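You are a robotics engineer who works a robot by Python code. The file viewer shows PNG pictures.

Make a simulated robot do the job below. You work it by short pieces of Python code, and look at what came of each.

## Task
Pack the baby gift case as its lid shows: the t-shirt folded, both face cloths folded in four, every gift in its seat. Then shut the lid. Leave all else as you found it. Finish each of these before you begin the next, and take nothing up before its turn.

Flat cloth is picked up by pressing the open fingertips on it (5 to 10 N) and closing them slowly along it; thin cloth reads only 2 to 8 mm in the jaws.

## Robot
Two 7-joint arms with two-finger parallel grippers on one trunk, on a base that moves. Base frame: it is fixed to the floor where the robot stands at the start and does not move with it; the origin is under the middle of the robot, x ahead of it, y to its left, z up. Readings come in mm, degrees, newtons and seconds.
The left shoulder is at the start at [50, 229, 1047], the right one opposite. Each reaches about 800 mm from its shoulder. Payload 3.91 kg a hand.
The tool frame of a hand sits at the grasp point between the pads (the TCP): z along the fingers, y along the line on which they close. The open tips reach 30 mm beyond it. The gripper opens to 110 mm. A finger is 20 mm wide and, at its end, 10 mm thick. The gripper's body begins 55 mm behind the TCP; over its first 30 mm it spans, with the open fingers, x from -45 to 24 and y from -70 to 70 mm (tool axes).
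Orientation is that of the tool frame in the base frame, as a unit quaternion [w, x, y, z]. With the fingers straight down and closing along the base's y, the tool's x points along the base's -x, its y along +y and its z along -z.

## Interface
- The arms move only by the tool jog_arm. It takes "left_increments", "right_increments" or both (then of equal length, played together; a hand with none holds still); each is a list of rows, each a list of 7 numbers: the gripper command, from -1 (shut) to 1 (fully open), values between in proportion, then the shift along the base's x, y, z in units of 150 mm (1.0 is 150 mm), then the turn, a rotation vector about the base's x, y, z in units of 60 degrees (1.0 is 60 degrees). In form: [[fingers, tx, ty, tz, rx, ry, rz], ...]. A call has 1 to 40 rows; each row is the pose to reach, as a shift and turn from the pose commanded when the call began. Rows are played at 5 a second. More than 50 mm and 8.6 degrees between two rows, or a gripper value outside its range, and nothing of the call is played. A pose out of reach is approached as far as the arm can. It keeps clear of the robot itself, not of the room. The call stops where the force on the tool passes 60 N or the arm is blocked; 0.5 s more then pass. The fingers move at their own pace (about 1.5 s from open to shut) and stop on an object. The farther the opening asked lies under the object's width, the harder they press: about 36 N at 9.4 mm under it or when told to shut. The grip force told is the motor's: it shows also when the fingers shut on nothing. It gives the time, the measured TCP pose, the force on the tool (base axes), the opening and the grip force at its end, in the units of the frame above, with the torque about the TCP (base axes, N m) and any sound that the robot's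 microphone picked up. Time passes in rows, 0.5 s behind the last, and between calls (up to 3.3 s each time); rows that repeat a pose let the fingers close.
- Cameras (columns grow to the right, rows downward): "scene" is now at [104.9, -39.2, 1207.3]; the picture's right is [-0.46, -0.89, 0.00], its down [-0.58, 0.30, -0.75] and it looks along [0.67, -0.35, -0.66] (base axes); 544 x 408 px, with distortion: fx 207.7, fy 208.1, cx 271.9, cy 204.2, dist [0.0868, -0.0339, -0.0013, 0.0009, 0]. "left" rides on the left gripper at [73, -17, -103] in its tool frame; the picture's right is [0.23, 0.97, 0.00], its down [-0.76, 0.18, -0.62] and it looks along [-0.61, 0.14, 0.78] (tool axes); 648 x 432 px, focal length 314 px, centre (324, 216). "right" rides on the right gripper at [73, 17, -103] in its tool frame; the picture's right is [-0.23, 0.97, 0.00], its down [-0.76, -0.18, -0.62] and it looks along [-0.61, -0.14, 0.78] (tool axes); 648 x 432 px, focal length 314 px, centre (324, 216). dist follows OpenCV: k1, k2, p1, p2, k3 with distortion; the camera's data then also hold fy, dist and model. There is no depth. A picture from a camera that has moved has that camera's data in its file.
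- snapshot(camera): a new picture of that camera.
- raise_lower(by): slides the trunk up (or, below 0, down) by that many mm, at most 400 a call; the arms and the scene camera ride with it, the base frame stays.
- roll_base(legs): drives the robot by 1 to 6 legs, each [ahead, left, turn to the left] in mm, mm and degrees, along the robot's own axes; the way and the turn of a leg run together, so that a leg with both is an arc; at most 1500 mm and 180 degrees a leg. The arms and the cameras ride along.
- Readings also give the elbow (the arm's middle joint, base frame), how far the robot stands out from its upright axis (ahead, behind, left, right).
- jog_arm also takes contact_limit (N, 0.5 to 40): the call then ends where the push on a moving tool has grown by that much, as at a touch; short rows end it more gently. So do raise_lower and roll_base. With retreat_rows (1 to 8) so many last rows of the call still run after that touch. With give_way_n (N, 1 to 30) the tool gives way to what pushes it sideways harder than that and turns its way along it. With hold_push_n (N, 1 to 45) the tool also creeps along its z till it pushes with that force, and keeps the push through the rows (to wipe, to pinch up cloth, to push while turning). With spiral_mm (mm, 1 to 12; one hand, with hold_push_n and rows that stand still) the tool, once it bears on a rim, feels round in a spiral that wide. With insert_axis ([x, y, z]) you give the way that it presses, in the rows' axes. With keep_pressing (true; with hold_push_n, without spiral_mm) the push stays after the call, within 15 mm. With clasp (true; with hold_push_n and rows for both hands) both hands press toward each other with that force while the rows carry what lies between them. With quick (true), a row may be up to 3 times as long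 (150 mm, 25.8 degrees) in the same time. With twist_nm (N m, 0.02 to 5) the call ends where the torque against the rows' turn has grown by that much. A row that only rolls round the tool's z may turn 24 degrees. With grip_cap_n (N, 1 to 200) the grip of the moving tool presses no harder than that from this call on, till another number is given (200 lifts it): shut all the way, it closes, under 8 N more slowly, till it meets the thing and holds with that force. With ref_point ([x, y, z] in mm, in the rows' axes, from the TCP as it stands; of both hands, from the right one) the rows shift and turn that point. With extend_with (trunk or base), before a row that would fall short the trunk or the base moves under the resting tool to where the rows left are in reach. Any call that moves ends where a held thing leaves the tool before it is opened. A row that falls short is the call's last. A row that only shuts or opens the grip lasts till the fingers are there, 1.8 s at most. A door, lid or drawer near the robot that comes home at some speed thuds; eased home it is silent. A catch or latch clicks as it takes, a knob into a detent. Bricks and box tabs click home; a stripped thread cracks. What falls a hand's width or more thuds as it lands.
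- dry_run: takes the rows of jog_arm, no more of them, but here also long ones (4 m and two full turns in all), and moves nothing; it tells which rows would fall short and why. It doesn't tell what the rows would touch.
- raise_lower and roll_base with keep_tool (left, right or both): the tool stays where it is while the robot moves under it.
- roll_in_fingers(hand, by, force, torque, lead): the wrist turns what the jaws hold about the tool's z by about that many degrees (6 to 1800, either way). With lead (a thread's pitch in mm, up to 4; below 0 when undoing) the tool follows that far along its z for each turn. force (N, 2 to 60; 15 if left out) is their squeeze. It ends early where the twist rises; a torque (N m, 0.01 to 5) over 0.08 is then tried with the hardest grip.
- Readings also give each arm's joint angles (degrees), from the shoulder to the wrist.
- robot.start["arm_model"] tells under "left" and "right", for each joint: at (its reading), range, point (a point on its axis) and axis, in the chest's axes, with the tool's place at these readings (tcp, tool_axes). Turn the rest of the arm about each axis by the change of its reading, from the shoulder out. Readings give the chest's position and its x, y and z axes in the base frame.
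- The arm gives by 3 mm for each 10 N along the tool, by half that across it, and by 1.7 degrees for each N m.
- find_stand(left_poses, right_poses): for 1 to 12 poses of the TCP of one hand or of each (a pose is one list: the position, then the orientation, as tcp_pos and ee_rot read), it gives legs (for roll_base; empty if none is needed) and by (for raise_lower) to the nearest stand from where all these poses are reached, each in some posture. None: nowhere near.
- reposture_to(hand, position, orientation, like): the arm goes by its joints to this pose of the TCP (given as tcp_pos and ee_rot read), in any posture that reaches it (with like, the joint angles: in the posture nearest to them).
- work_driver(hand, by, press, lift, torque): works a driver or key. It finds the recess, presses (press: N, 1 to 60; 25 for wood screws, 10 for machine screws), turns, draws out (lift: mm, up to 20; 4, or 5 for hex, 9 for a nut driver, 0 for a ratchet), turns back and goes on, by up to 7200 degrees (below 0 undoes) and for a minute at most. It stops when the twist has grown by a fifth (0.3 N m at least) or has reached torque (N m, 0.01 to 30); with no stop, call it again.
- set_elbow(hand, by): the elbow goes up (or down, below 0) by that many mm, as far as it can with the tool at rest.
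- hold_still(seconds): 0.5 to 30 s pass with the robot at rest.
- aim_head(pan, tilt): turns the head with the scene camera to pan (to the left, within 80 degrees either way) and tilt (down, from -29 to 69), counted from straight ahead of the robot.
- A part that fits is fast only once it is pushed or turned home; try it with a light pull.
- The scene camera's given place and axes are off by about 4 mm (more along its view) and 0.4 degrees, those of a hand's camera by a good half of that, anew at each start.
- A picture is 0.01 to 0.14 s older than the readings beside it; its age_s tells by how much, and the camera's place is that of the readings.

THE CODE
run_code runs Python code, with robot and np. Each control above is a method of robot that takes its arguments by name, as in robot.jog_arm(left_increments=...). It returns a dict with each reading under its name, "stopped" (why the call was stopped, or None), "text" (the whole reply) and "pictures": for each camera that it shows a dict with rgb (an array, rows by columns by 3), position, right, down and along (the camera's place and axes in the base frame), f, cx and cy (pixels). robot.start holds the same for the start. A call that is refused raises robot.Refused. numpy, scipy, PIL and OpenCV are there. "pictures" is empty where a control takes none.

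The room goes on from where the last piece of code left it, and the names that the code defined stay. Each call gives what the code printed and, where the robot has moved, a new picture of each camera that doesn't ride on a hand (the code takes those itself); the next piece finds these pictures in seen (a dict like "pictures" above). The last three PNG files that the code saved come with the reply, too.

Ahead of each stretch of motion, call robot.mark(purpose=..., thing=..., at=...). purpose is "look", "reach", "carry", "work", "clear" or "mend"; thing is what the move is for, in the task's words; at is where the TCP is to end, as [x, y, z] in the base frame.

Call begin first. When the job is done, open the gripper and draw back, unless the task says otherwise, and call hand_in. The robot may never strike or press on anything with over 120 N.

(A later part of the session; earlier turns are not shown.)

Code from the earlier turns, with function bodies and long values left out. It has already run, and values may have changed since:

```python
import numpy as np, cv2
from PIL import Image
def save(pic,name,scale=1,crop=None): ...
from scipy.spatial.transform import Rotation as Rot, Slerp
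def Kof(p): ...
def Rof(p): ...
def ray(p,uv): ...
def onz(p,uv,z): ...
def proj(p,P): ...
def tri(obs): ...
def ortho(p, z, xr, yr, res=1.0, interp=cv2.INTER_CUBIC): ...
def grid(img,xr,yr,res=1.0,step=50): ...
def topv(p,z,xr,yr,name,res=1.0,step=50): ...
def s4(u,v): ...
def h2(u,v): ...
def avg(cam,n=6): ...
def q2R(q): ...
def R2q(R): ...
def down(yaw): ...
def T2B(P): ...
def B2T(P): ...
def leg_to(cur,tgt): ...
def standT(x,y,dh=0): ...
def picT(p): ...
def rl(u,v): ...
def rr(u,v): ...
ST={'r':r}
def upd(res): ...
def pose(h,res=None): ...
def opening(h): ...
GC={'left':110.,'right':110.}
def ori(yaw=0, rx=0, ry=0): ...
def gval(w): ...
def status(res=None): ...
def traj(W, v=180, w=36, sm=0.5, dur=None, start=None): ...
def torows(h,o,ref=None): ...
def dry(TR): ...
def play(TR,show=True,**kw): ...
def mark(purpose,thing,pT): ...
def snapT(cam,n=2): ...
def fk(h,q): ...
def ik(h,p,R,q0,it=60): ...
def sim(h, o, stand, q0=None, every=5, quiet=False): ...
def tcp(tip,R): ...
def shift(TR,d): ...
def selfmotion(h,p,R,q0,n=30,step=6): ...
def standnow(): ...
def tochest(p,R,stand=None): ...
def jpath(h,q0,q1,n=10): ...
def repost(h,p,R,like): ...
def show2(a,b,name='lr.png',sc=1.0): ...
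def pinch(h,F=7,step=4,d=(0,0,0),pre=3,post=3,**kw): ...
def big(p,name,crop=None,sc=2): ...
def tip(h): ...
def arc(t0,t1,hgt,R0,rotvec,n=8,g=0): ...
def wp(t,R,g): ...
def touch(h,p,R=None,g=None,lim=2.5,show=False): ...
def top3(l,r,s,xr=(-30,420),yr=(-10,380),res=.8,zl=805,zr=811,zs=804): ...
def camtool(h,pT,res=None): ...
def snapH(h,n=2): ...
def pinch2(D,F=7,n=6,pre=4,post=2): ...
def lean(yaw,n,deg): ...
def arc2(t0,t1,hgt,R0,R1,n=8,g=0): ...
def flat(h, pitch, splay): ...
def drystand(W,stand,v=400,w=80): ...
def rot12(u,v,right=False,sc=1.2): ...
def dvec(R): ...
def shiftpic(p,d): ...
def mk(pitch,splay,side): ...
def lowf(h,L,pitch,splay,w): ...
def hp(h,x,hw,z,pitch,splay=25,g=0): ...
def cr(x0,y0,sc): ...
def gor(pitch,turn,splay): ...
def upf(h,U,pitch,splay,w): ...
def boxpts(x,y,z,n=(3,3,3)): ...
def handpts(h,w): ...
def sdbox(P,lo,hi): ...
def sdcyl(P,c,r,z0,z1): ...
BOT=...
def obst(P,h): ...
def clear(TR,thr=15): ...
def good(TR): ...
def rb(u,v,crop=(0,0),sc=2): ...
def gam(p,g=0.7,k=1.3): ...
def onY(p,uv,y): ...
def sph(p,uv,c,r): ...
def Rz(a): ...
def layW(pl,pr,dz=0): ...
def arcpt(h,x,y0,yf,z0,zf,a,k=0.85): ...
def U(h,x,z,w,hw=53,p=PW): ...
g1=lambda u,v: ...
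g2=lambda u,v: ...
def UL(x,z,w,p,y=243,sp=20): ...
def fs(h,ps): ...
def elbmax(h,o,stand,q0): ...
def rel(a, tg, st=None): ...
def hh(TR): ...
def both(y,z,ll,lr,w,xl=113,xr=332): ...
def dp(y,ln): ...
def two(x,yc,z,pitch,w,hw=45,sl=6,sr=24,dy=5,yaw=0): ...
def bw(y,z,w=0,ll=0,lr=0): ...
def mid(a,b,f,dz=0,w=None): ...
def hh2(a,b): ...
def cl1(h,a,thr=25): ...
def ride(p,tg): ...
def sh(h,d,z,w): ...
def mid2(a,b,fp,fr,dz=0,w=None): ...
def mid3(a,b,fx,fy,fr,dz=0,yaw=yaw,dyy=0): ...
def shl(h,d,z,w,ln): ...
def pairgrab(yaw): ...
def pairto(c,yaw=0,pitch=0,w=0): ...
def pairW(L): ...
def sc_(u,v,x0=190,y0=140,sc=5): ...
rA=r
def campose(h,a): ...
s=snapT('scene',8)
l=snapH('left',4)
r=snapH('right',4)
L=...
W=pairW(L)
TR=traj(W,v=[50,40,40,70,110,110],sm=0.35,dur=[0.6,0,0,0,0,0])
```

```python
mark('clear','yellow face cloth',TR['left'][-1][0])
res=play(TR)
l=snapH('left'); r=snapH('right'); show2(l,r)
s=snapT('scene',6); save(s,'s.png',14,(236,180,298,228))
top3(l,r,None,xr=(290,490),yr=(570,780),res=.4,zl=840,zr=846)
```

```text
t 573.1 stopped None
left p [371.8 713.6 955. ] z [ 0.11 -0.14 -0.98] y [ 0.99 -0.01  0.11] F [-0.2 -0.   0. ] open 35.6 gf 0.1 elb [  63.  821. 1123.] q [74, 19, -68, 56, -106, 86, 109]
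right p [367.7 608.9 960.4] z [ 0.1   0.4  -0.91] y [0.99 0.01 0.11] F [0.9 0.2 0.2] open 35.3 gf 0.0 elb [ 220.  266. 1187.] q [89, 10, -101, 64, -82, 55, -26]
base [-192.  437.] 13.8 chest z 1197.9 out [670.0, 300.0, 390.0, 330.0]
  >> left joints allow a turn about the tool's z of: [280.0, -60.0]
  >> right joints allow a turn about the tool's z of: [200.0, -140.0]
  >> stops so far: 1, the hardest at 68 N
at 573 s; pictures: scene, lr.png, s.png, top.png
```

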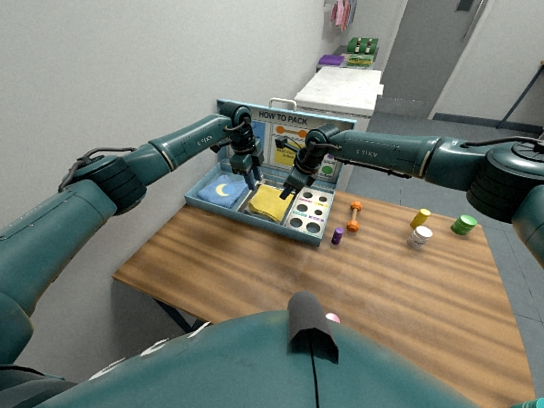

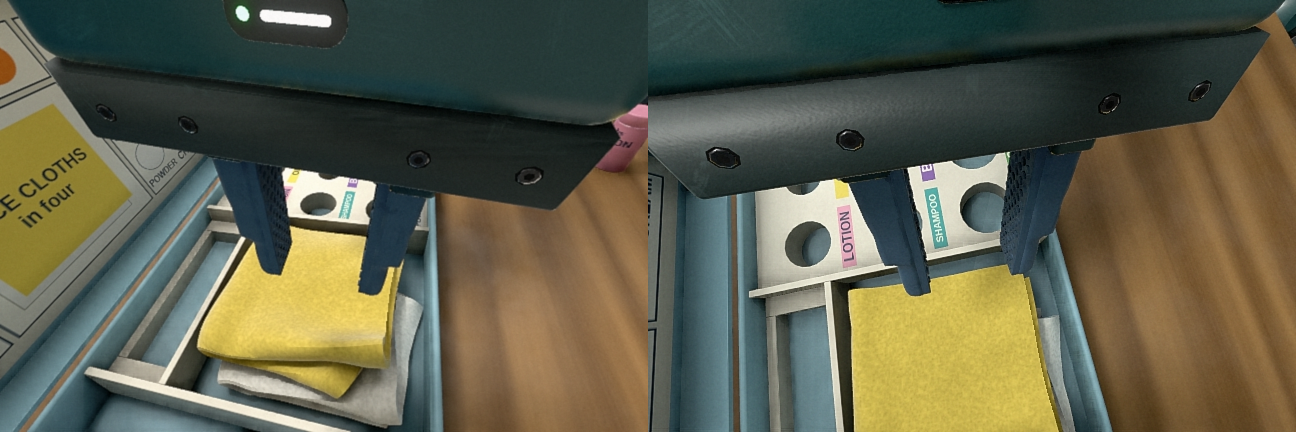

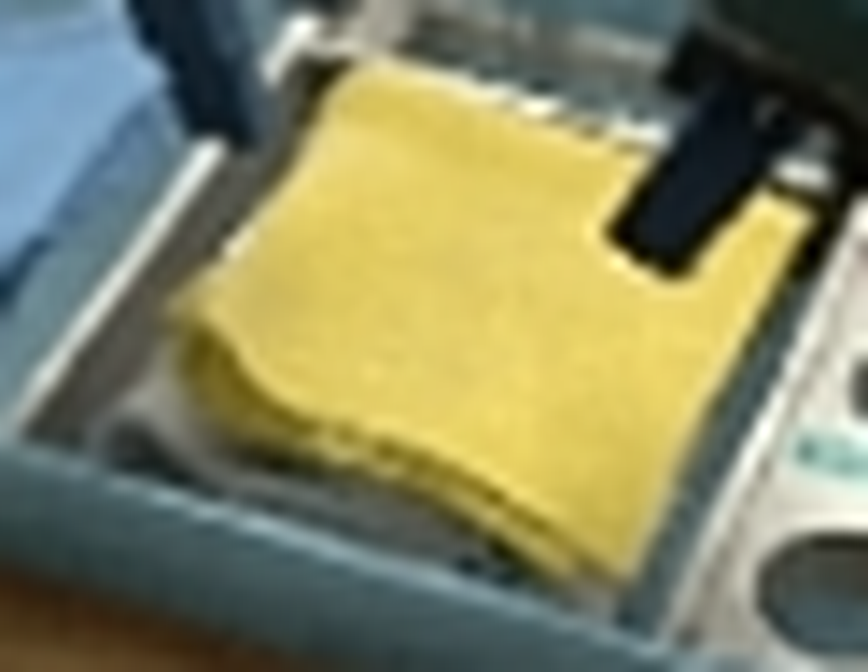

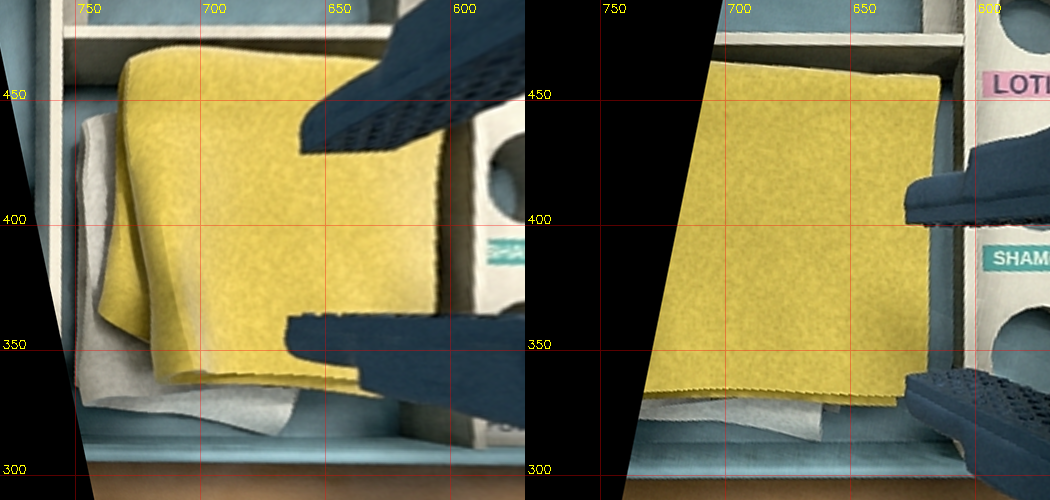

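```python
s2=lambda u,v: sc_(u,v,236,180,14)
big(l,'bl.png',(170,220,450,432),4)
print(tri([(l,rot12(389,356,sc=1)),(s,s2(180,305))]))
print(tri([(l,rot12(199,345,sc=1)),(s,s2(365,62))]))
print(tri([(l,rot12(402,424,sc=1)),(s,s2(95,440))]))
print(tri([(r,rot12(1027,264,True,sc=1)),(s,s2(630,580))]))
```

```text
(array([337.73544595, 727.8057212 , 877.83896647]), [array([-1.1, -1.5]), array([ 0.2, -0.1])])
(array([454.61095423, 734.03554202, 859.20189045]), [array([0.2, 0.3]), array([-0.,  0.])])
(array([325.74770212, 747.18917711, 836.35553303]), [array([-2.4, -3.8]), array([ 0.6, -0.2])])
(array([327.14369581, 617.04649284, 838.92658962]), [array([3.8, 6.2]), array([-1.7, -0.1])])
at 573 s; pictures: bl.png
```

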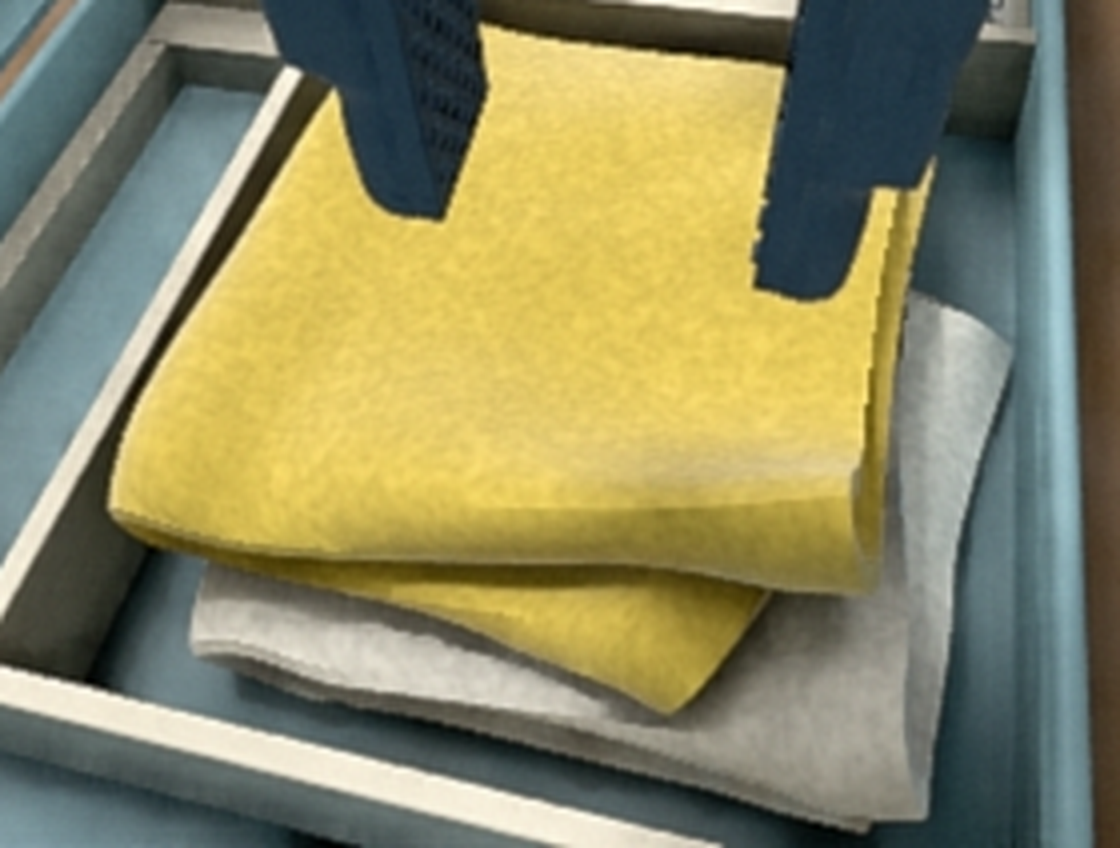

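```python
Rl=gor(3,180,-5)
TR=traj({'left':[wp([378,714,880],Rl,44)]},v=100,sm=0.3)
TRb=traj({'left':[wp([378,714,880],Rl,44),wp([377,724,850],Rl,44),wp([377,726,826],Rl,44)]},v=[100,50,30],sm=0.3)
assert good(TRb); clear(TRb); hh(TRb)
mark('work','yellow face cloth',TRb['left'][-1][0])
res=play(TR,show=False)
TR=traj({'left':[wp([377,724,850],Rl,44),wp([377,726,826],Rl,44)]},v=[40,25],sm=0.2)
res=play(TR,contact_limit=5)
print(tip('left'))
l=snapH('left'); big(l,'bl.png',(130,150,520,432),2.5)
```

```text
dry 11 rows: every row is in reach
clear left 11 {('fing', 'case'): (13.5, 11)}
hand-hand 11
t 577.3 stopped stopped in row 10 (left hand): the force on the tool changed by as much as was asked; the commanded pose now lies on the row's line, as far along as the tool got
left p [376.  728.2 862.1] z [ 0.06 -0.09 -0.99] y [1.   0.   0.06] F [-1.1 -0.4  4. ] open 43.1 gf 0.0 elb [  70.  786. 1095.] q [69, 12, -72, 40, -109, 79, 101]
right p [367.3 608.6 960.2] z [ 0.1   0.4  -0.91] y [0.99 0.01 0.11] F [ 0.5 -0.   0.1] open 35.3 gf 0.1 elb [ 220.  266. 1187.] q [89, 10, -101, 64, -82, 55, -26]
base [-192.  437.] 13.8 chest z 1197.9 out [680.0, 300.0, 350.0, 330.0]
  >> left joints allow a turn about the tool's z of: [270.0, -70.0]
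  >> stops so far: 1, the hardest at 68 N
  >> stopped in row 10 (left hand): the force on the tool changed by as much as was asked; the commanded pose now lies on the row's line, as far along as the tool got
[377.73257711 725.51697682 832.27322871]
at 577 s; pictures: scene, bl.png
```

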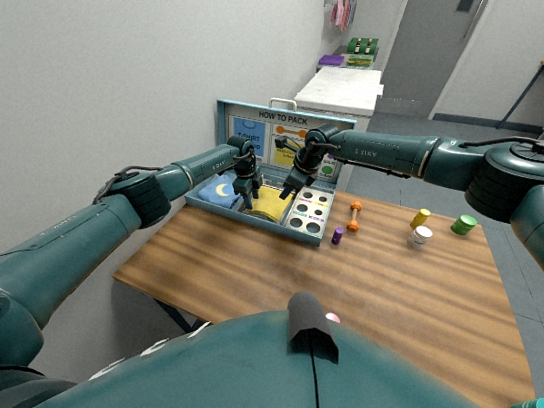

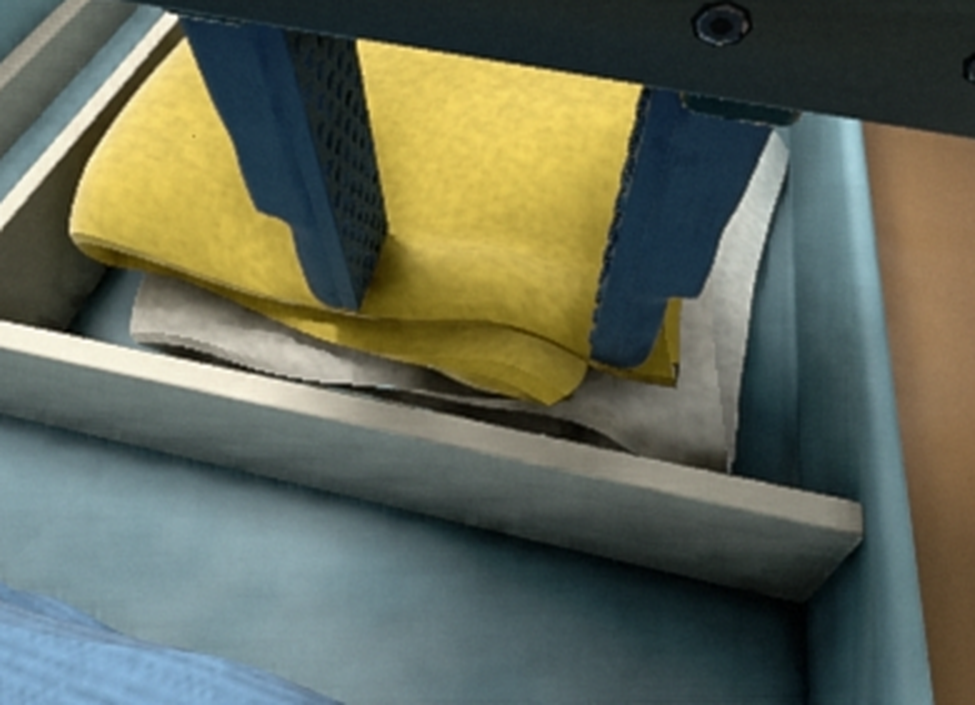

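```python
def bo(az,p,roll=0): return Rz(az-180)*Rot.from_euler('x',-roll,degrees=True)*ori(180,0,-p)
tg=(-152,450,0,1200)
ql=np.array(ST['r']['left_joint angles']); qr=np.array(ST['r']['right_joint angles'])
Rp=bo(180,15,12); Rq=Rot.from_euler('y',-18,degrees=True)*bo(90,15)
seqL=[wp([430,520,930],bo(215,15,8),40),wp([470,392,890],Rp,40),wp([470,392,810],Rp,40),wp([470,392,930],Rp,40),wp([480,550,930],bo(135,18),40),wp([500,675,900],Rq,20),wp([500,675,818],Rq,20)]
print('left rattle'); sim('left',seqL,tg,q0=ql,every=1)
for a in seqL: print(cl1('left',a,20))
P=32
seqR=[wp([450,330,940],bo(235,28),50),wp([490,195,920],bo(205,P),50),wp([490,195,855],bo(205,P),50),wp([485,512,950],bo(228,P),40),wp([485,512,860],bo(228,P),40),wp([85,408,920],bo(250,P),50),wp([85,408,855],bo(250,P),50),wp([485,567,950],bo(228,P),40),wp([485,567,860],bo(228,P),40),wp([82,49,920],bo(235,P),50),wp([82,49,850],bo(235,P),50),wp([530,82,845],bo(200,P),60),wp([335,512,855],bo(228,P),50)]
print('right'); sim('right',seqR,tg,q0=qr,every=1)
fs('left',[seqL[2],seqL[-1]])
```

```text
left rattle
left 0 [421. 519. 959.] q [77, 18, -80, 77, -119, 85, 95] err 0.0 0.0 elb [ 191.  756. 1133.] wr [ 366.  511. 1140.]
left 1 [462. 398. 918.] q [75, -3, -80, 45, -111, 68, 50] err 0.2 0.0 elb [ 197.  644. 1122.] wr [ 413.  436. 1098.]
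left 2 [462. 398. 838.] q [68, -9, -82, 32, -112, 58, 43] err 0.0 0.0 elb [ 181.  613. 1090.] wr [ 413.  436. 1018.]
left 3 [462. 398. 958.] q [78, -2, -79, 48, -110, 72, 51] err 0.1 0.0 elb [ 201.  650. 1140.] wr [ 413.  436. 1138.]
left 4 [473. 557. 959.] q [78, 21, -78, 62, -102, 73, -6] err 0.0 0.0 elb [ 188.  774. 1141.] wr [ 432.  598. 1139.]
left 5 [491. 683. 928.] q [73, 35, -77, 60, -96, 64, -70] err 0.1 0.1 elb [ 154.  839. 1128.] wr [ 434.  732. 1102.]
left 6 [491. 683. 846.] q [66, 30, -78, 51, -96, 56, -76] err 0.3 0.0 elb [ 155.  817. 1092.] wr [ 434.  732. 1020.]
{}
{}
{('fing', 'table'): 0.7, ('fing', 'rat1'): 5.9, ('fing', 'rat2'): 18.1, ('body', 'case'): 17.4, ('cam', 'lid'): 18.3}
{}
{}
{}
{('fing', 'table'): 8.9, ('fing', 'case'): -2.0}
right
right 0 [442. 318. 966.] q [90, 35, -101, 79, -81, 51, -15] err 0.2 0.0 elb [ 163.   59. 1194.] wr [ 391.  245. 1134.]
right 1 [476. 188. 945.] q [89, 46, -107, 77, -92, 42, 9] err 0.0 0.0 elb [ 128.   13. 1192.] wr [ 384.  146. 1107.]
right 2 [476. 188. 880.] q [82, 43, -108, 72, -93, 34, 8] err 0.1 0.0 elb [ 136.   25. 1162.] wr [ 384.  146. 1042.]
right 3 [474. 500. 975.] q [89, 6, -102, 58, -87, 47, 5] err 0.1 0.0 elb [ 208.  206. 1191.] wr [ 407.  425. 1137.]
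right 4 [474. 500. 885.] q [80, 3, -104, 50, -89, 40, 1] err 0.0 0.0 elb [ 202.  225. 1139.] wr [ 407.  425. 1047.]
right 5 [ 80. 393. 945.] q [96, 40, -126, 143, -143, 49, 56] err 57.5 5.9 elb [ 144.   32. 1213.] wr [  87.  302. 1093.]
right 6 [ 80. 393. 880.] q [80, 41, -127, 143, -159, 51, 55] err 2.6 0.3 elb [ 138.   31. 1144.] wr [  47.  298. 1040.]
right 7 [474. 555. 975.] q [100, -10, -132, 47, -48, 36, -4] err 0.0 0.0 elb [ 198.  290. 1240.] wr [ 407.  480. 1137.]
right 8 [474. 555. 885.] q [87, -13, -133, 37, -51, 32, -9] err 0.0 0.0 elb [ 195.  306. 1169.] wr [ 407.  480. 1047.]
right 9 [ 73.  36. 945.] q [134, 143, -123, 127, -91, 92, -60] err 0.0 0.0 elb [-267.   22. 1027.] wr [  15.  -46. 1107.]
right 10 [ 73.  36. 875.] q [131, 144, -134, 121, -96, 80, -68] err 0.0 0.0 elb [-276.   27. 1031.] wr [  15.  -46. 1037.]
right 11 [515.  77. 870.] q [92, 32, -146, 46, -19, 27, -42] err 0.3 0.0 elb [ 166.   65. 1191.] wr [ 420.   42. 1032.]
right 12 [324. 500. 880.] q [109, -5, -146, 95, -132, 15, 91] err 0.0 0.0 elb [ 195.  257. 1283.] wr [ 257.  425. 1042.]
legs: [[0.0, 75.0, 0.0], [0.0, 0.0, -60.0]]
by: -100.0
at 577 s; pictures: scene
```

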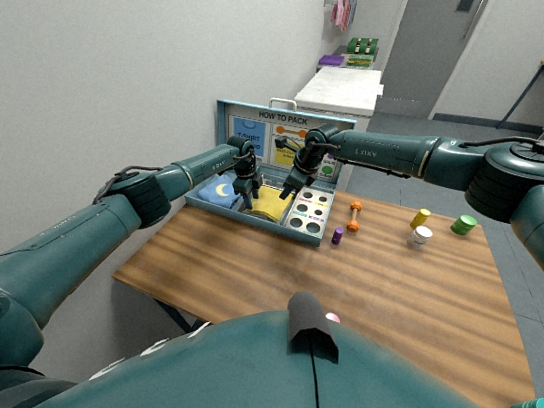

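```python
tg=(-155,450,0,1200)
Rp=bo(180,16,12)
pl=wp([462,394,895],Rp,44); pr=wp([478,190,925],bo(205,32),56)
pl_=rel(pl,tg); pr_=rel(pr,tg); print(pl_[0].round(),pr_[0].round())
l1=wp([376,722,880],gor(3,180,-5),44)
W={'left':[l1,mid2(l1,pl_,.45,.45,45),pl_],'right':[mid2((*pose('right'),35),pr_,.25,.25,10),mid2((*pose('right'),35),pr_,.7,.7,15),pr_]}
TR=traj(W,v=[120,170,170],w=40,sm=0.6)
print(good(TR)); clear(TR,25); print([float(hh2(a,b)) for a,b in zip(TR['left'],TR['right'])])
ql=sim('left',TR['left'],standnow(),every=4); qr=sim('right',TR['right'],standnow(),every=4)
print(cl1('left',pl,30),cl1('right',pr,30))
for f in (.25,.5,.75):
    s0=np.array(standnow()); sm_=tuple(s0*(1-f)+np.array(tg)*f)
    print(f,cl1('left',rel(pl,tg,sm_),30),cl1('right',rel(pr,tg,sm_),30))
```

```text
[411. 533. 921.] [472. 325. 948.]
dry 16 rows: every row is in reach
True
clear left 16 {('fing', 'case'): (15.6, 1)}
clear right 16 {}
[33.0, 43.0, 61.0, 76.4, 90.9, 96.7, 92.8, 98.4, 109.3, 103.2, 94.7, 90.8, 93.4, 96.8, 97.8, 97.9]
left 0 [376. 728. 865.] q [70, 13, -72, 40, -109, 79, 101] err 0.0 0.0 elb [  70.  788. 1097.] wr [ 365.  745. 1054.]
left 4 [377. 714. 912.] q [73, 15, -71, 48, -108, 84, 102] err 0.4 0.0 elb [  71.  799. 1114.] wr [ 363.  729. 1101.]
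left 8 [390. 641. 952.] q [76, 11, -74, 55, -110, 82, 86] err 0.0 0.0 elb [  84.  779. 1130.] wr [ 357.  652. 1138.]
left 12 [405. 562. 932.] q [75, 3, -78, 53, -113, 73, 63] err 0.0 0.0 elb [  95.  738. 1121.] wr [ 351.  581. 1113.]
left 15 [411. 533. 921.] q [74, -1, -80, 50, -114, 69, 53] err 0.0 0.0 elb [  98.  719. 1117.] wr [ 351.  557. 1100.]
right 0 [369. 604. 961.] q [89, 11, -101, 65, -82, 55, -25] err 0.0 0.0 elb [ 219.  262. 1188.] wr [ 350.  527. 1133.]
right 4 [397. 528. 967.] q [91, 24, -103, 76, -86, 51, -12] err 0.0 0.0 elb [ 219.  192. 1198.] wr [ 361.  450. 1136.]
right 8 [437. 419. 966.] q [92, 39, -106, 82, -90, 46, 2] err 0.0 0.0 elb [ 200.  113. 1202.] wr [ 377.  345. 1130.]
right 12 [463. 348. 953.] q [91, 46, -107, 81, -92, 43, 9] err 0.3 0.0 elb [ 184.   78. 1196.] wr [ 389.  282. 1115.]
right 15 [472. 325. 948.] q [90, 48, -107, 80, -93, 42, 10] err 0.0 0.0 elb [ 179.   69. 1193.] wr [ 393.  262. 1109.]
{} {}
0.25 {} {}
0.5 {} {}
0.75 {} {}
at 577 s; pictures: scene
```

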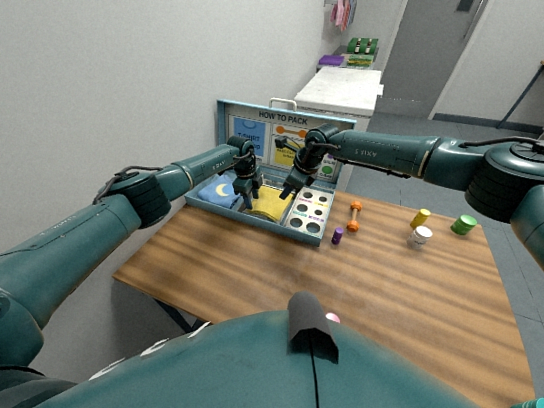

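```python
mark('reach','rattle',pl[0])
res=play(TR)
lT=snapH('left',4); r=snapH('right'); show2(lT,r)
s=snapT('scene',6); save(s,'s.png',7,(180,160,350,260))
```

```text
t 581.0 stopped None
left p [410.3 532.9 919.3] z [ 0.32 -0.13 -0.94] y [ 0.23 -0.95  0.21] F [-0.2  0.1 -0.4] open 43.1 gf 0.0 elb [  98.  718. 1118.] q [74, -1, -80, 50, -114, 68, 53]
right p [472.3 324.8 948.5] z [ 0.41  0.33 -0.85] y [ 0.63 -0.78 -0.  ] F [0.5 0.4 0.1] open 56.7 gf 0.0 elb [ 178.   68. 1190.] q [89, 48, -105, 80, -93, 42, 10]
base [-192.  437.] 13.8 chest z 1197.8 out [680.0, 300.0, 300.0, 520.0]
  >> left joints allow a turn about the tool's z of: [220.0, -130.0]
  >> right joints allow a turn about the tool's z of: [160.0, -180.0]
  >> stops so far: 1, the hardest at 68 N
at 581 s; pictures: scene, lr.png, s.png
```

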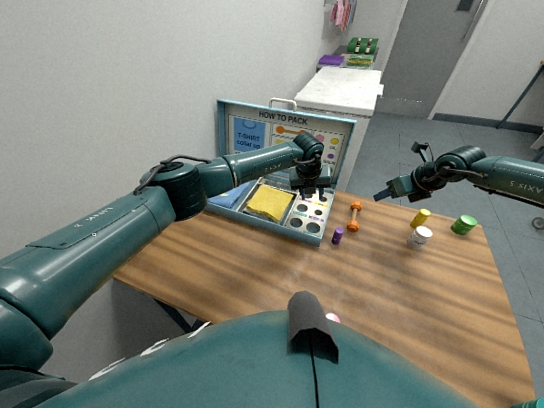

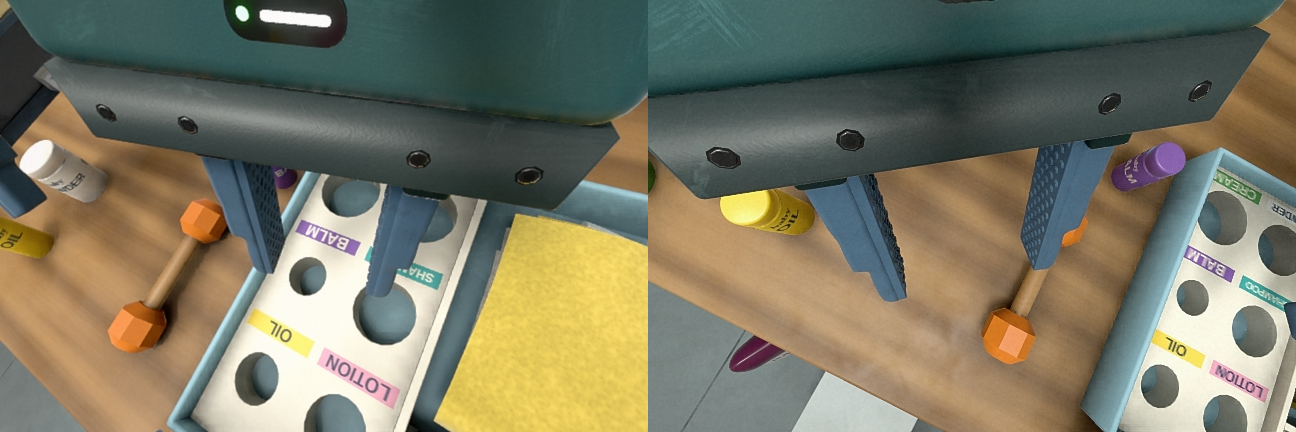

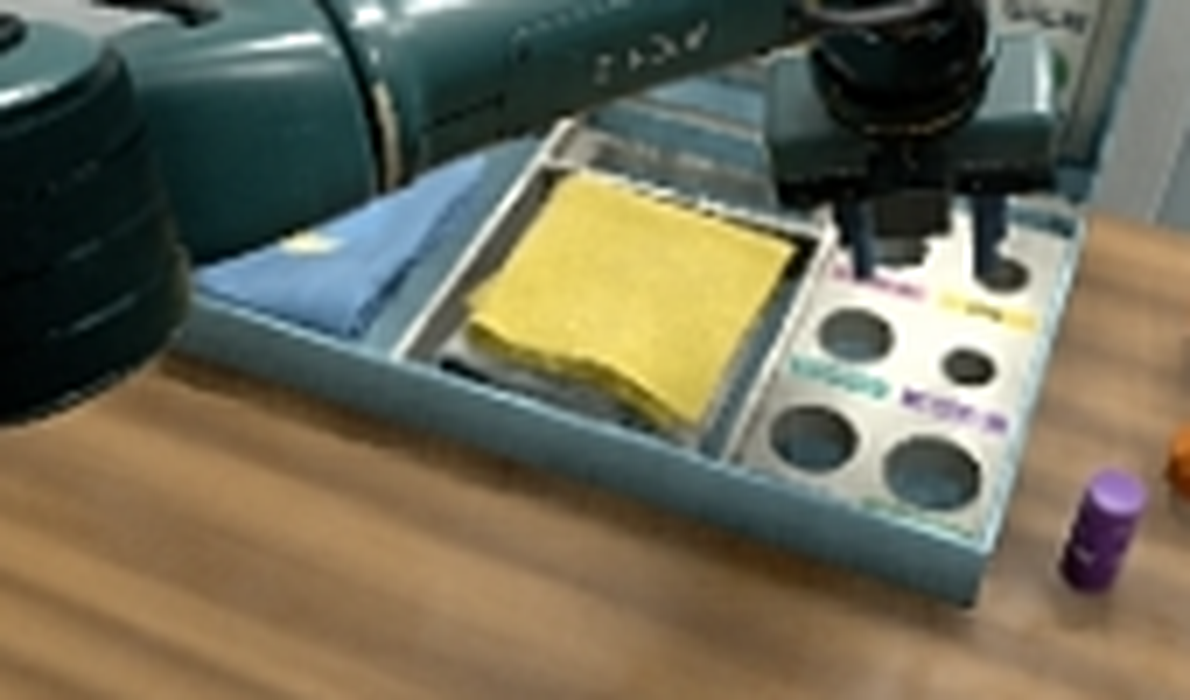

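```python
rT=r; sT=s
cur=ST['r']['robot x, y, heading']
leg=leg_to(cur,standT(*tg[:3])); print(leg)
res=upd(robot.roll_base(legs=[leg])); status()
l=snapH('left',4); r=snapH('right',4); show2(l,r)
top3(lT,rT,rA,xr=(290,550),yr=(455,625),res=.35,zl=838,zr=844.5,zs=844.5)
```

```text
[37.869746650956024, 8.329008714516661, -13.799999999999997]
t 582.3 stopped None
left p [453.3 399.  919.7] z [ 0.28 -0.2  -0.94] y [-0.   -0.98  0.2 ] F [-0.2  0.3  0. ] open 43.1 gf 0.1 elb [ 194.  653. 1118.] q [74, -1, -80, 50, -114, 68, 53]
right p [463.4 182.2 948.6] z [ 0.48  0.23 -0.85] y [ 0.42 -0.91 -0.  ] F [ 0.3 -0.2  0.1] open 56.7 gf 0.0 elb [ 117.    2. 1190.] q [89, 48, -105, 80, -93, 42, 10]
base [-152.  448.] -0.1 chest z 1197.8 out [680.0, 300.0, 300.0, 520.0]
  >> stops so far: 1, the hardest at 68 N
at 582 s; pictures: scene, lr.png, top.png
```

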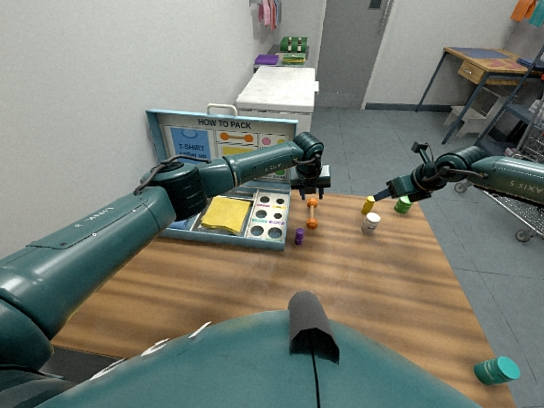

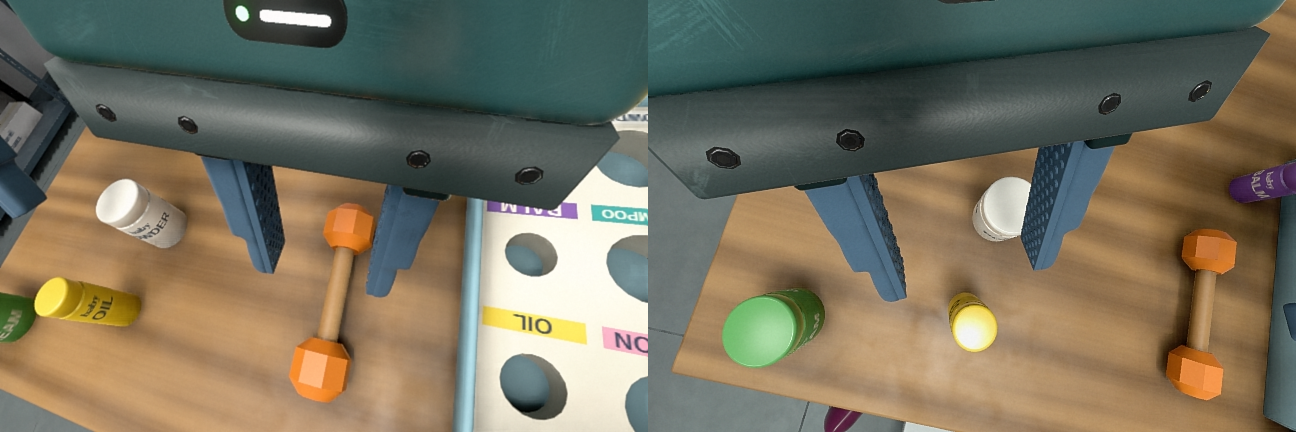

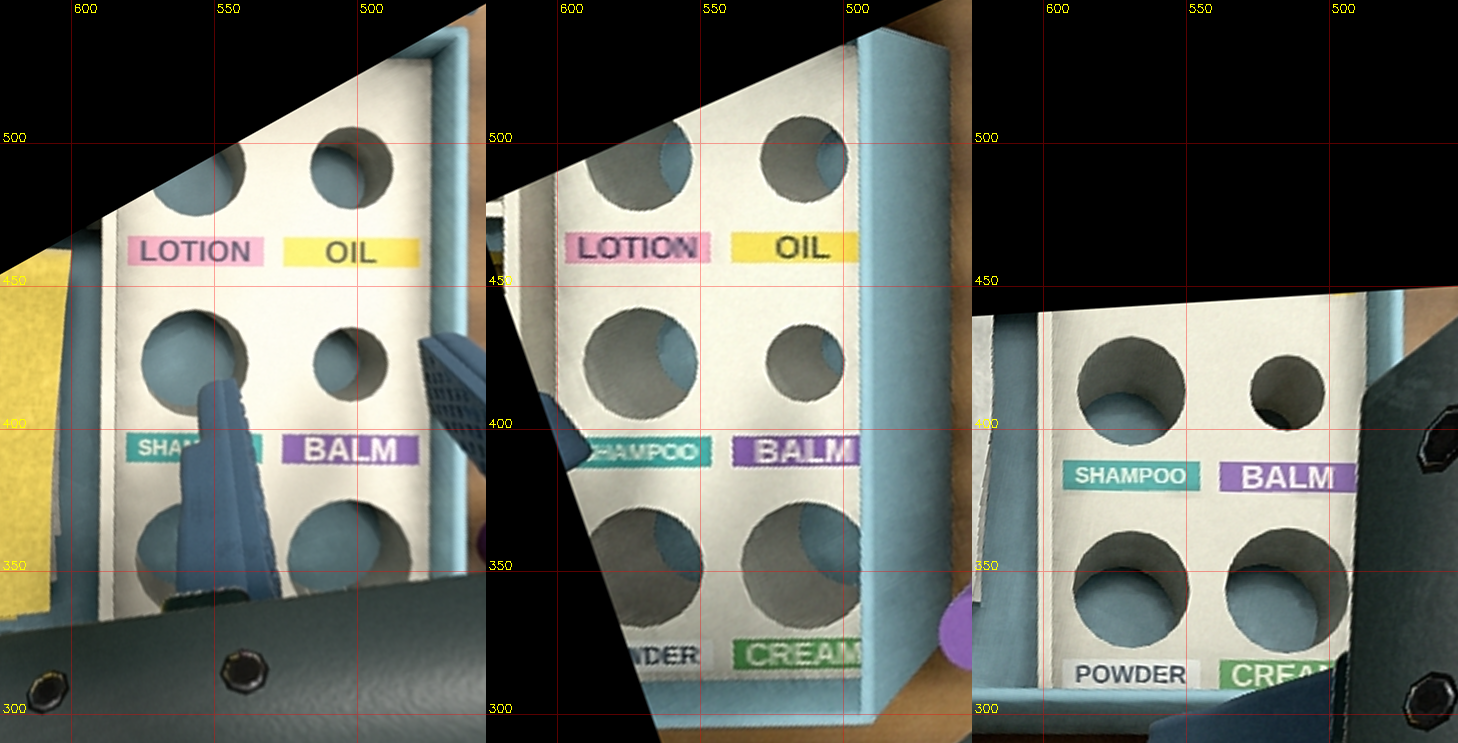

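```python
import cv2
from scipy.ndimage import map_coordinates, gaussian_filter
def projN(p,P):
    d=np.asarray(P,float)-p['position']; z=d@np.array(p['along'])
    return np.stack([p['cx']+p['f']*(d@np.array(p['right']))/z,p['cy']+p['f']*(d@np.array(p['down']))/z],-1)
def circ(p,c,rad,z,band=3.5,sign=0,ang=None,it=3,ch=None,dbg=None):
    img=np.asarray(p['rgb'],float); c=np.array(c,float)
    th=np.radians(np.arange(0,360,4.) if ang is None else np.array(ang,float))
    for k in range(it):
        b=band if k==0 else 1.6
        rr=np.arange(rad-b-0.6,rad+b+0.6,0.1)
        P=np.stack([c[0]+np.outer(np.cos(th),rr),c[1]+np.outer(np.sin(th),rr),np.full((len(th),len(rr)),z)],-1)
        uv=projN(p,P); ok=(uv[...,0].min(1)>1)&(uv[...,0].max(1)<646)&(uv[...,1].min(1)>1)&(uv[...,1].max(1)<430)
        V=np.stack([map_coordinates(img[...,i],[uv[...,1],uv[...,0]],order=1,mode='nearest') for i in range(3)],-1)
        G=np.gradient(gaussian_filter(V,(0,3,0)),axis=1)
        g=np.linalg.norm(G,axis=2) if sign==0 else sign*G.sum(2)
        g[:,:6]=0; g[:,-6:]=0
        j=g.argmax(1); wgt=g.max(1); ok&=wgt>0.25*np.median(wgt[ok])
        pts=c+np.c_[np.cos(th),np.sin(th)]*rr[j][:,None]; pts=pts[ok]
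        best=None; rng=np.random.default_rng(0)
        for _ in range(300):
            q=pts[rng.choice(len(pts),3,replace=False)]
            try: s_=np.linalg.solve(np.c_[2*q,np.ones(3)],(q**2).sum(1))
            except Exception: continue
            r_=np.sqrt(s_[2]+s_[0]**2+s_[1]**2); inl=np.abs(np.linalg.norm(pts-s_[:2],axis=1)-r_)<0.35
            if abs(r_-rad)<band and (best is None or inl.sum()>best.sum()): best=inl
        q=pts[best]; s_=np.linalg.lstsq(np.c_[2*q,np.ones(len(q))],(q**2).sum(1),rcond=None)[0]
        c=s_[:2]; rad=np.sqrt(s_[2]+c@c)
    return c,rad,int(best.sum())
def shw(p,L,name,sc=3,m=30):
    # draw circles [(c,r,z)] on the turned picture
    th=np.linspace(0,2*np.pi,48); U=[np.array([647,431])-projN(p,np.c_[c[0]+r_*np.cos(th),c[1]+r_*np.sin(th),np.full(48,z)]) for c,r_,z in L]
    A=np.vstack(U); x0,y0=np.maximum(A.min(0)-m,0).astype(int); x1,y1=np.minimum(A.max(0)+m,[648,432]).astype(int)
    im=np.array(Image.fromarray(np.rot90(p['rgb'],2).astype(np.uint8)).crop((x0,y0,x1,y1)).resize(((x1-x0)*sc,(y1-y0)*sc),Image.LANCZOS))
    for k,u in enumerate(U):
        for q in (u-[x0,y0]+.5)*sc-.5: cv2.circle(im,(int(round(q[0])),int(round(q[1]))),1,[(255,0,0),(0,0,255),(0,160,0)][k%3],-1)
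    Image.fromarray(im).save(name)
R1=lambda u,v: rot12(u,v,sc=1); R2=lambda u,v: rot12(u,v,True,sc=1)
print('left: near ball',tri([(l,R1(349,228)),(lT,R1(204,220))]),'far',tri([(l,R1(321,370)),(lT,R1(137,327))]))
print('right far ball',tri([(r,R2(1195,372)),(rT,R2(1008,336))]))
print('oil top',tri([(r,R2(974,329)),(rT,R2(746,206))]))
for z in (826,829,832,835,838):
    print(z,[ (lambda o:(o[0].round(1).tolist(),round(o[1],1),o[2]))(circ(p_,c_,rd,z+dz,6,1)) for p_,c_,rd,dz in ((lT,(422,502),13.5,0),(l,(422,502),13.5,0),(rT,(423,516),14,6.5),(rA,(415,514),13.5,6.5))])
```

```text
left: near ball (array([413.89665711, 383.75512156, 820.12206034]), [array([-0.2, -0.6]), array([0. , 0.6])]) far (array([512.32698087, 384.35465995, 820.37710656]), [array([-0.1, -0.5]), array([-0.1,  0.4])])
right far ball (array([515.25323785, 398.84877851, 832.37419914]), [array([-0.2,  1.2]), array([ 0.6, -1.1])])
oil top (array([513.66845321, 210.30378085, 873.40239468]), [array([-0.3,  1. ]), array([ 0.7, -0.8])])
826 [([421.5, 497.5], np.float64(13.8), 90), ([419.0, 500.3], np.float64(13.9), 90), ([419.7, 523.7], np.float64(14.4), 90), ([422.5, 509.8], np.float64(13.9), 89)]
829 [([421.8, 498.7], np.float64(13.6), 90), ([420.1, 499.5], np.float64(13.7), 90), ([420.6, 521.2], np.float64(14.2), 90), ([420.1, 511.0], np.float64(13.7), 89)]
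832 [([422.1, 500.0], np.float64(13.4), 90), ([421.2, 498.6], np.float64(13.5), 90), ([421.4, 518.6], np.float64(14.0), 90), ([417.6, 512.3], np.float64(13.5), 90)]
835 [([422.3, 501.2], np.float64(13.2), 90), ([422.3, 497.8], np.float64(13.3), 90), ([422.3, 516.0], np.float64(13.9), 90), ([415.2, 513.5], np.float64(13.3), 89)]
838 [([422.6, 502.4], np.float64(13.0), 90), ([423.4, 496.9], np.float64(13.1), 90), ([423.1, 513.5], np.float64(13.7), 90), ([412.7, 514.7], np.float64(13.1), 90)]
at 582 s; pictures: none, as the robot has not moved
```

```python
for z in (868,873,878,883):
    o1=circ(r,onz(r,R2(974,329),z)[:2],12.5,z,3); 
    print(z,o1,onz(rT,R2(746,206),z).round(1))
print(r['position'])
topv(l,820,(380,550),(330,440),'tl.png',res=.2,step=10)
big(r,'br.png',(270,160,420,370),5)
s=snapT('scene',6); save(s,'s.png',8,(285,185,425,255))
```

```text
868 (array([514.57786638, 211.43307604]), np.float64(14.092531487826458), 72) [513.8 207.4 868. ]
873 (array([513.66162002, 210.49020967]), np.float64(13.751330746463516), 70) [513.1 210.2 873. ]
878 (array([512.72333686, 209.55325619]), np.float64(13.398314769006117), 68) [512.5 212.9 878. ]
883 (array([511.79186808, 208.61893289]), np.float64(13.050733932574737), 68) [511.9 215.7 883. ]
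[ 476.6604649   173.3514264  1071.27258693]
at 582 s; pictures: tl.png, br.png, s.png
```

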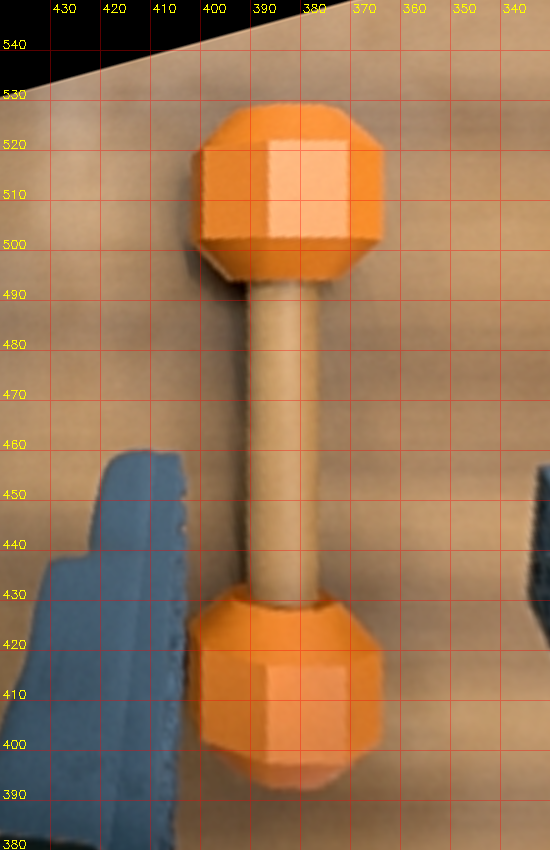

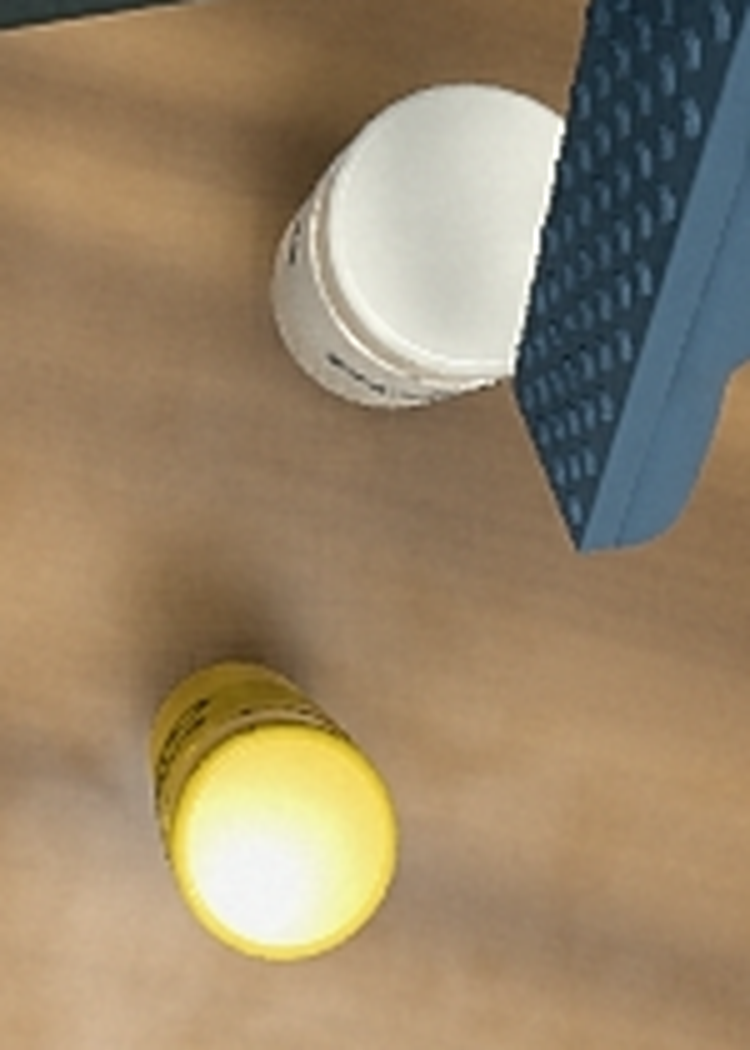

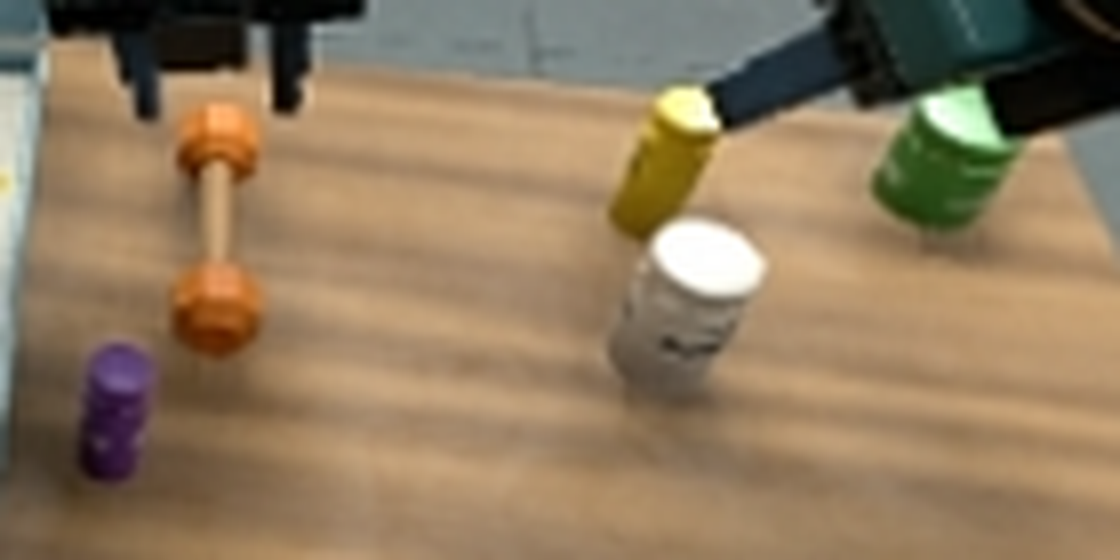

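```python
print('white',tri([(r,rb(465,225,(270,160),5)),(s,sc_(707,257,285,185,8))]), tri([(l,R1(120,201)),(lT,R1(38,160))]))
print('green',tri([(r,R2(759,331)),(s,sc_(965,115,285,185,8))]), [onz(r,R2(759,331),z).round(1) for z in (860,865,870)])
print('oil',tri([(r,R2(974,329)),(s,sc_(685,108,285,185,8))]))
print('purple',tri([(rT,R2(1165,160)),(s,sc_(120,365,285,185,8))]))
BOT['yellow']=((514,208),14,67); BOT['rat1']=((413,384),19,40); BOT['rat2']=((511,384),19,40)
def grip(A,R,w,d=8): return wp(np.array(A,float)+R.apply([0,0,d]),R,w)
gl=grip([462,383.5,820],Rp,34,8); gl0=(gl[0]-Rp.apply([0,0,35]),Rp,38)
Ro=bo(205,32); gr=grip([513.7,210.4,873-16],Ro,48); gr0=(gr[0]+[-6,-3,38],Ro,52)
TR=traj({'left':[gl0,gl],'right':[gr0,gr]},v=[90,55],sm=0.4)
print(good(TR)); clear(TR,20); hh(TR)
```

```text
white (array([430.32217848, 215.45347754, 864.32300882]), [array([1.8, 1.8]), array([-0.6, -0.3])]) (array([430.97431771, 210.33855897, 866.1574401 ]), [array([-0.6, -1.4]), array([0.4, 1.2])])
green (array([552.22651366,  78.54856311, 841.49086924]), [array([-1.5, -0.8]), array([0.4, 0. ])]) [array([545.9,  85.2, 860. ]), array([544.2,  87.3, 865. ]), array([542.6,  89.4, 870. ])]
oil (array([514.03654035, 209.5577377 , 866.72961128]), [array([2.4, 3.1]), array([-0.6, -0.5])])
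purple (array([345.69700983, 436.21124577, 863.88867164]), [array([2.9, 2.5]), array([-0.8, -0.5])])
dry 9 rows: every row is in reach
True
clear left 9 {('fing', 'rat1'): (14.4, 9), ('fing', 'table'): (3.7, 9), ('body', 'case'): (18.3, 9)}
clear right 9 {('fing', 'yellow'): (8.5, 9), ('body', 'white'): (15.5, 9)}
hand-hand 66
at 582 s; pictures: scene
```

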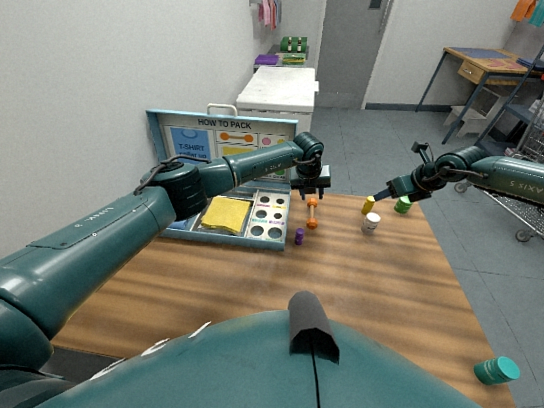

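```python
BOT['white']=((431,214),20,68); BOT['green']=((548,84),22,56); BOT['purple']=((345,428),13,62)
mark('reach','rattle and baby oil',gl[0])
res=play(TR)
l=snapH('left',3); r=snapH('right',3); show2(l,r)
for z in (868,873,878): print(z,circ(r,(513.7,210.4),13.7,z,3))
```

```text
t 584.5 stopped None
left p [456.  388.  840.2] z [ 0.27 -0.2  -0.94] y [ 0.   -0.98  0.21] F [-0.   0.3 -0.1] open 34.1 gf 0.1 elb [ 177.  611. 1088.] q [68, -9, -82, 33, -114, 59, 46]
right p [503.7 205.5 875.3] z [ 0.48  0.22 -0.85] y [ 0.42 -0.91  0.  ] F [ 0.3 -0.1  0.1] open 47.7 gf 0.1 elb [ 154.   56. 1145.] q [80, 36, -104, 61, -90, 37, 3]
base [-152.  448.] -0.1 chest z 1197.7 out [690.0, 300.0, 300.0, 460.0]
  >> left joints allow a turn about the tool's z of: [220.0, -130.0]
  >> right joints allow a turn about the tool's z of: [170.0, -170.0]
  >> stops so far: 1, the hardest at 68 N
868 (array([512.80421951, 209.14991362]), np.float64(14.531472291360947), 85)
873 (array([512.98326205, 208.69226897]), np.float64(13.972045199443759), 86)
878 (array([513.15954564, 208.23934978]), np.float64(13.403634476158718), 85)
at 585 s; pictures: scene, lr.png
```

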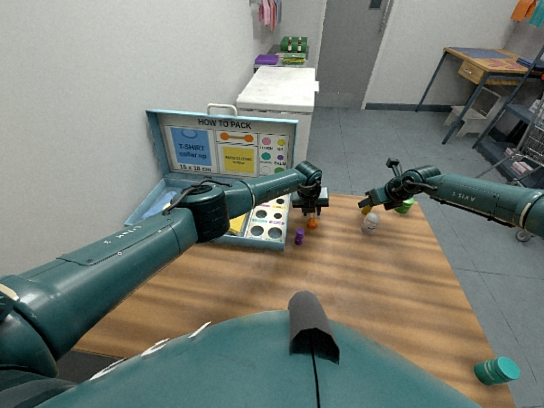

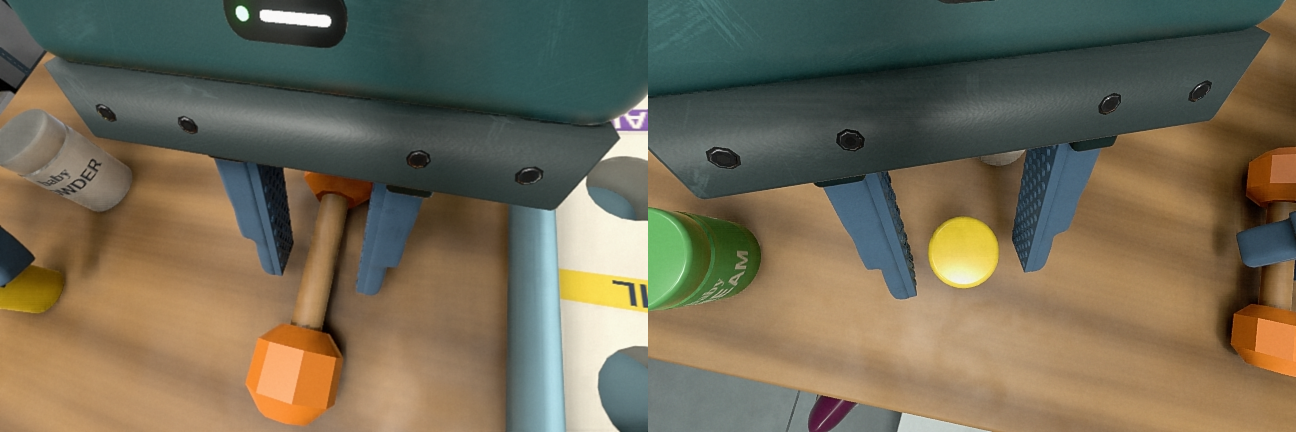

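```python
def shut(hs,cap=15):
    res=upd(robot.jog_arm(**{h+'_increments':[[-1,0,0,0,0,0,0]] for h in hs},grip_cap_n=cap))
    for h in hs: GC[h]=0
    status(); return res
res=shut(['left','right'],15)
l=snapH('left',3); r=snapH('right',3); show2(l,r)
print(circ(r,(513.1,208.3),13.4,878,3))
topv(l,820,(400,550),(340,430),'tl.png',res=.2,step=10)
```

```text
t 586.9 stopped None
left p [455.8 387.8 840.6] z [ 0.27 -0.2  -0.94] y [ 0.   -0.98  0.21] F [-0.   0.3 -0.1] open 13.3 gf 10.9 elb [ 178.  611. 1088.] q [68, -9, -82, 34, -114, 59, 46]
right p [503.6 205.5 875.4] z [ 0.48  0.22 -0.85] y [ 0.42 -0.91  0.  ] F [0.2 0.1 0.3] open 27.0 gf 13.6 elb [ 154.   56. 1145.] q [80, 36, -104, 61, -90, 37, 3]
base [-152.  448.] -0.1 chest z 1197.7 out [690.0, 300.0, 300.0, 460.0]
  >> left joints allow a turn about the tool's z of: [220.0, -130.0]
  >> right joints allow a turn about the tool's z of: [170.0, -170.0]
  >> stops so far: 1, the hardest at 68 N
(array([511.84620853, 210.94590962]), np.float64(13.480240789011841), 82)
at 587 s; pictures: scene, lr.png, tl.png
```

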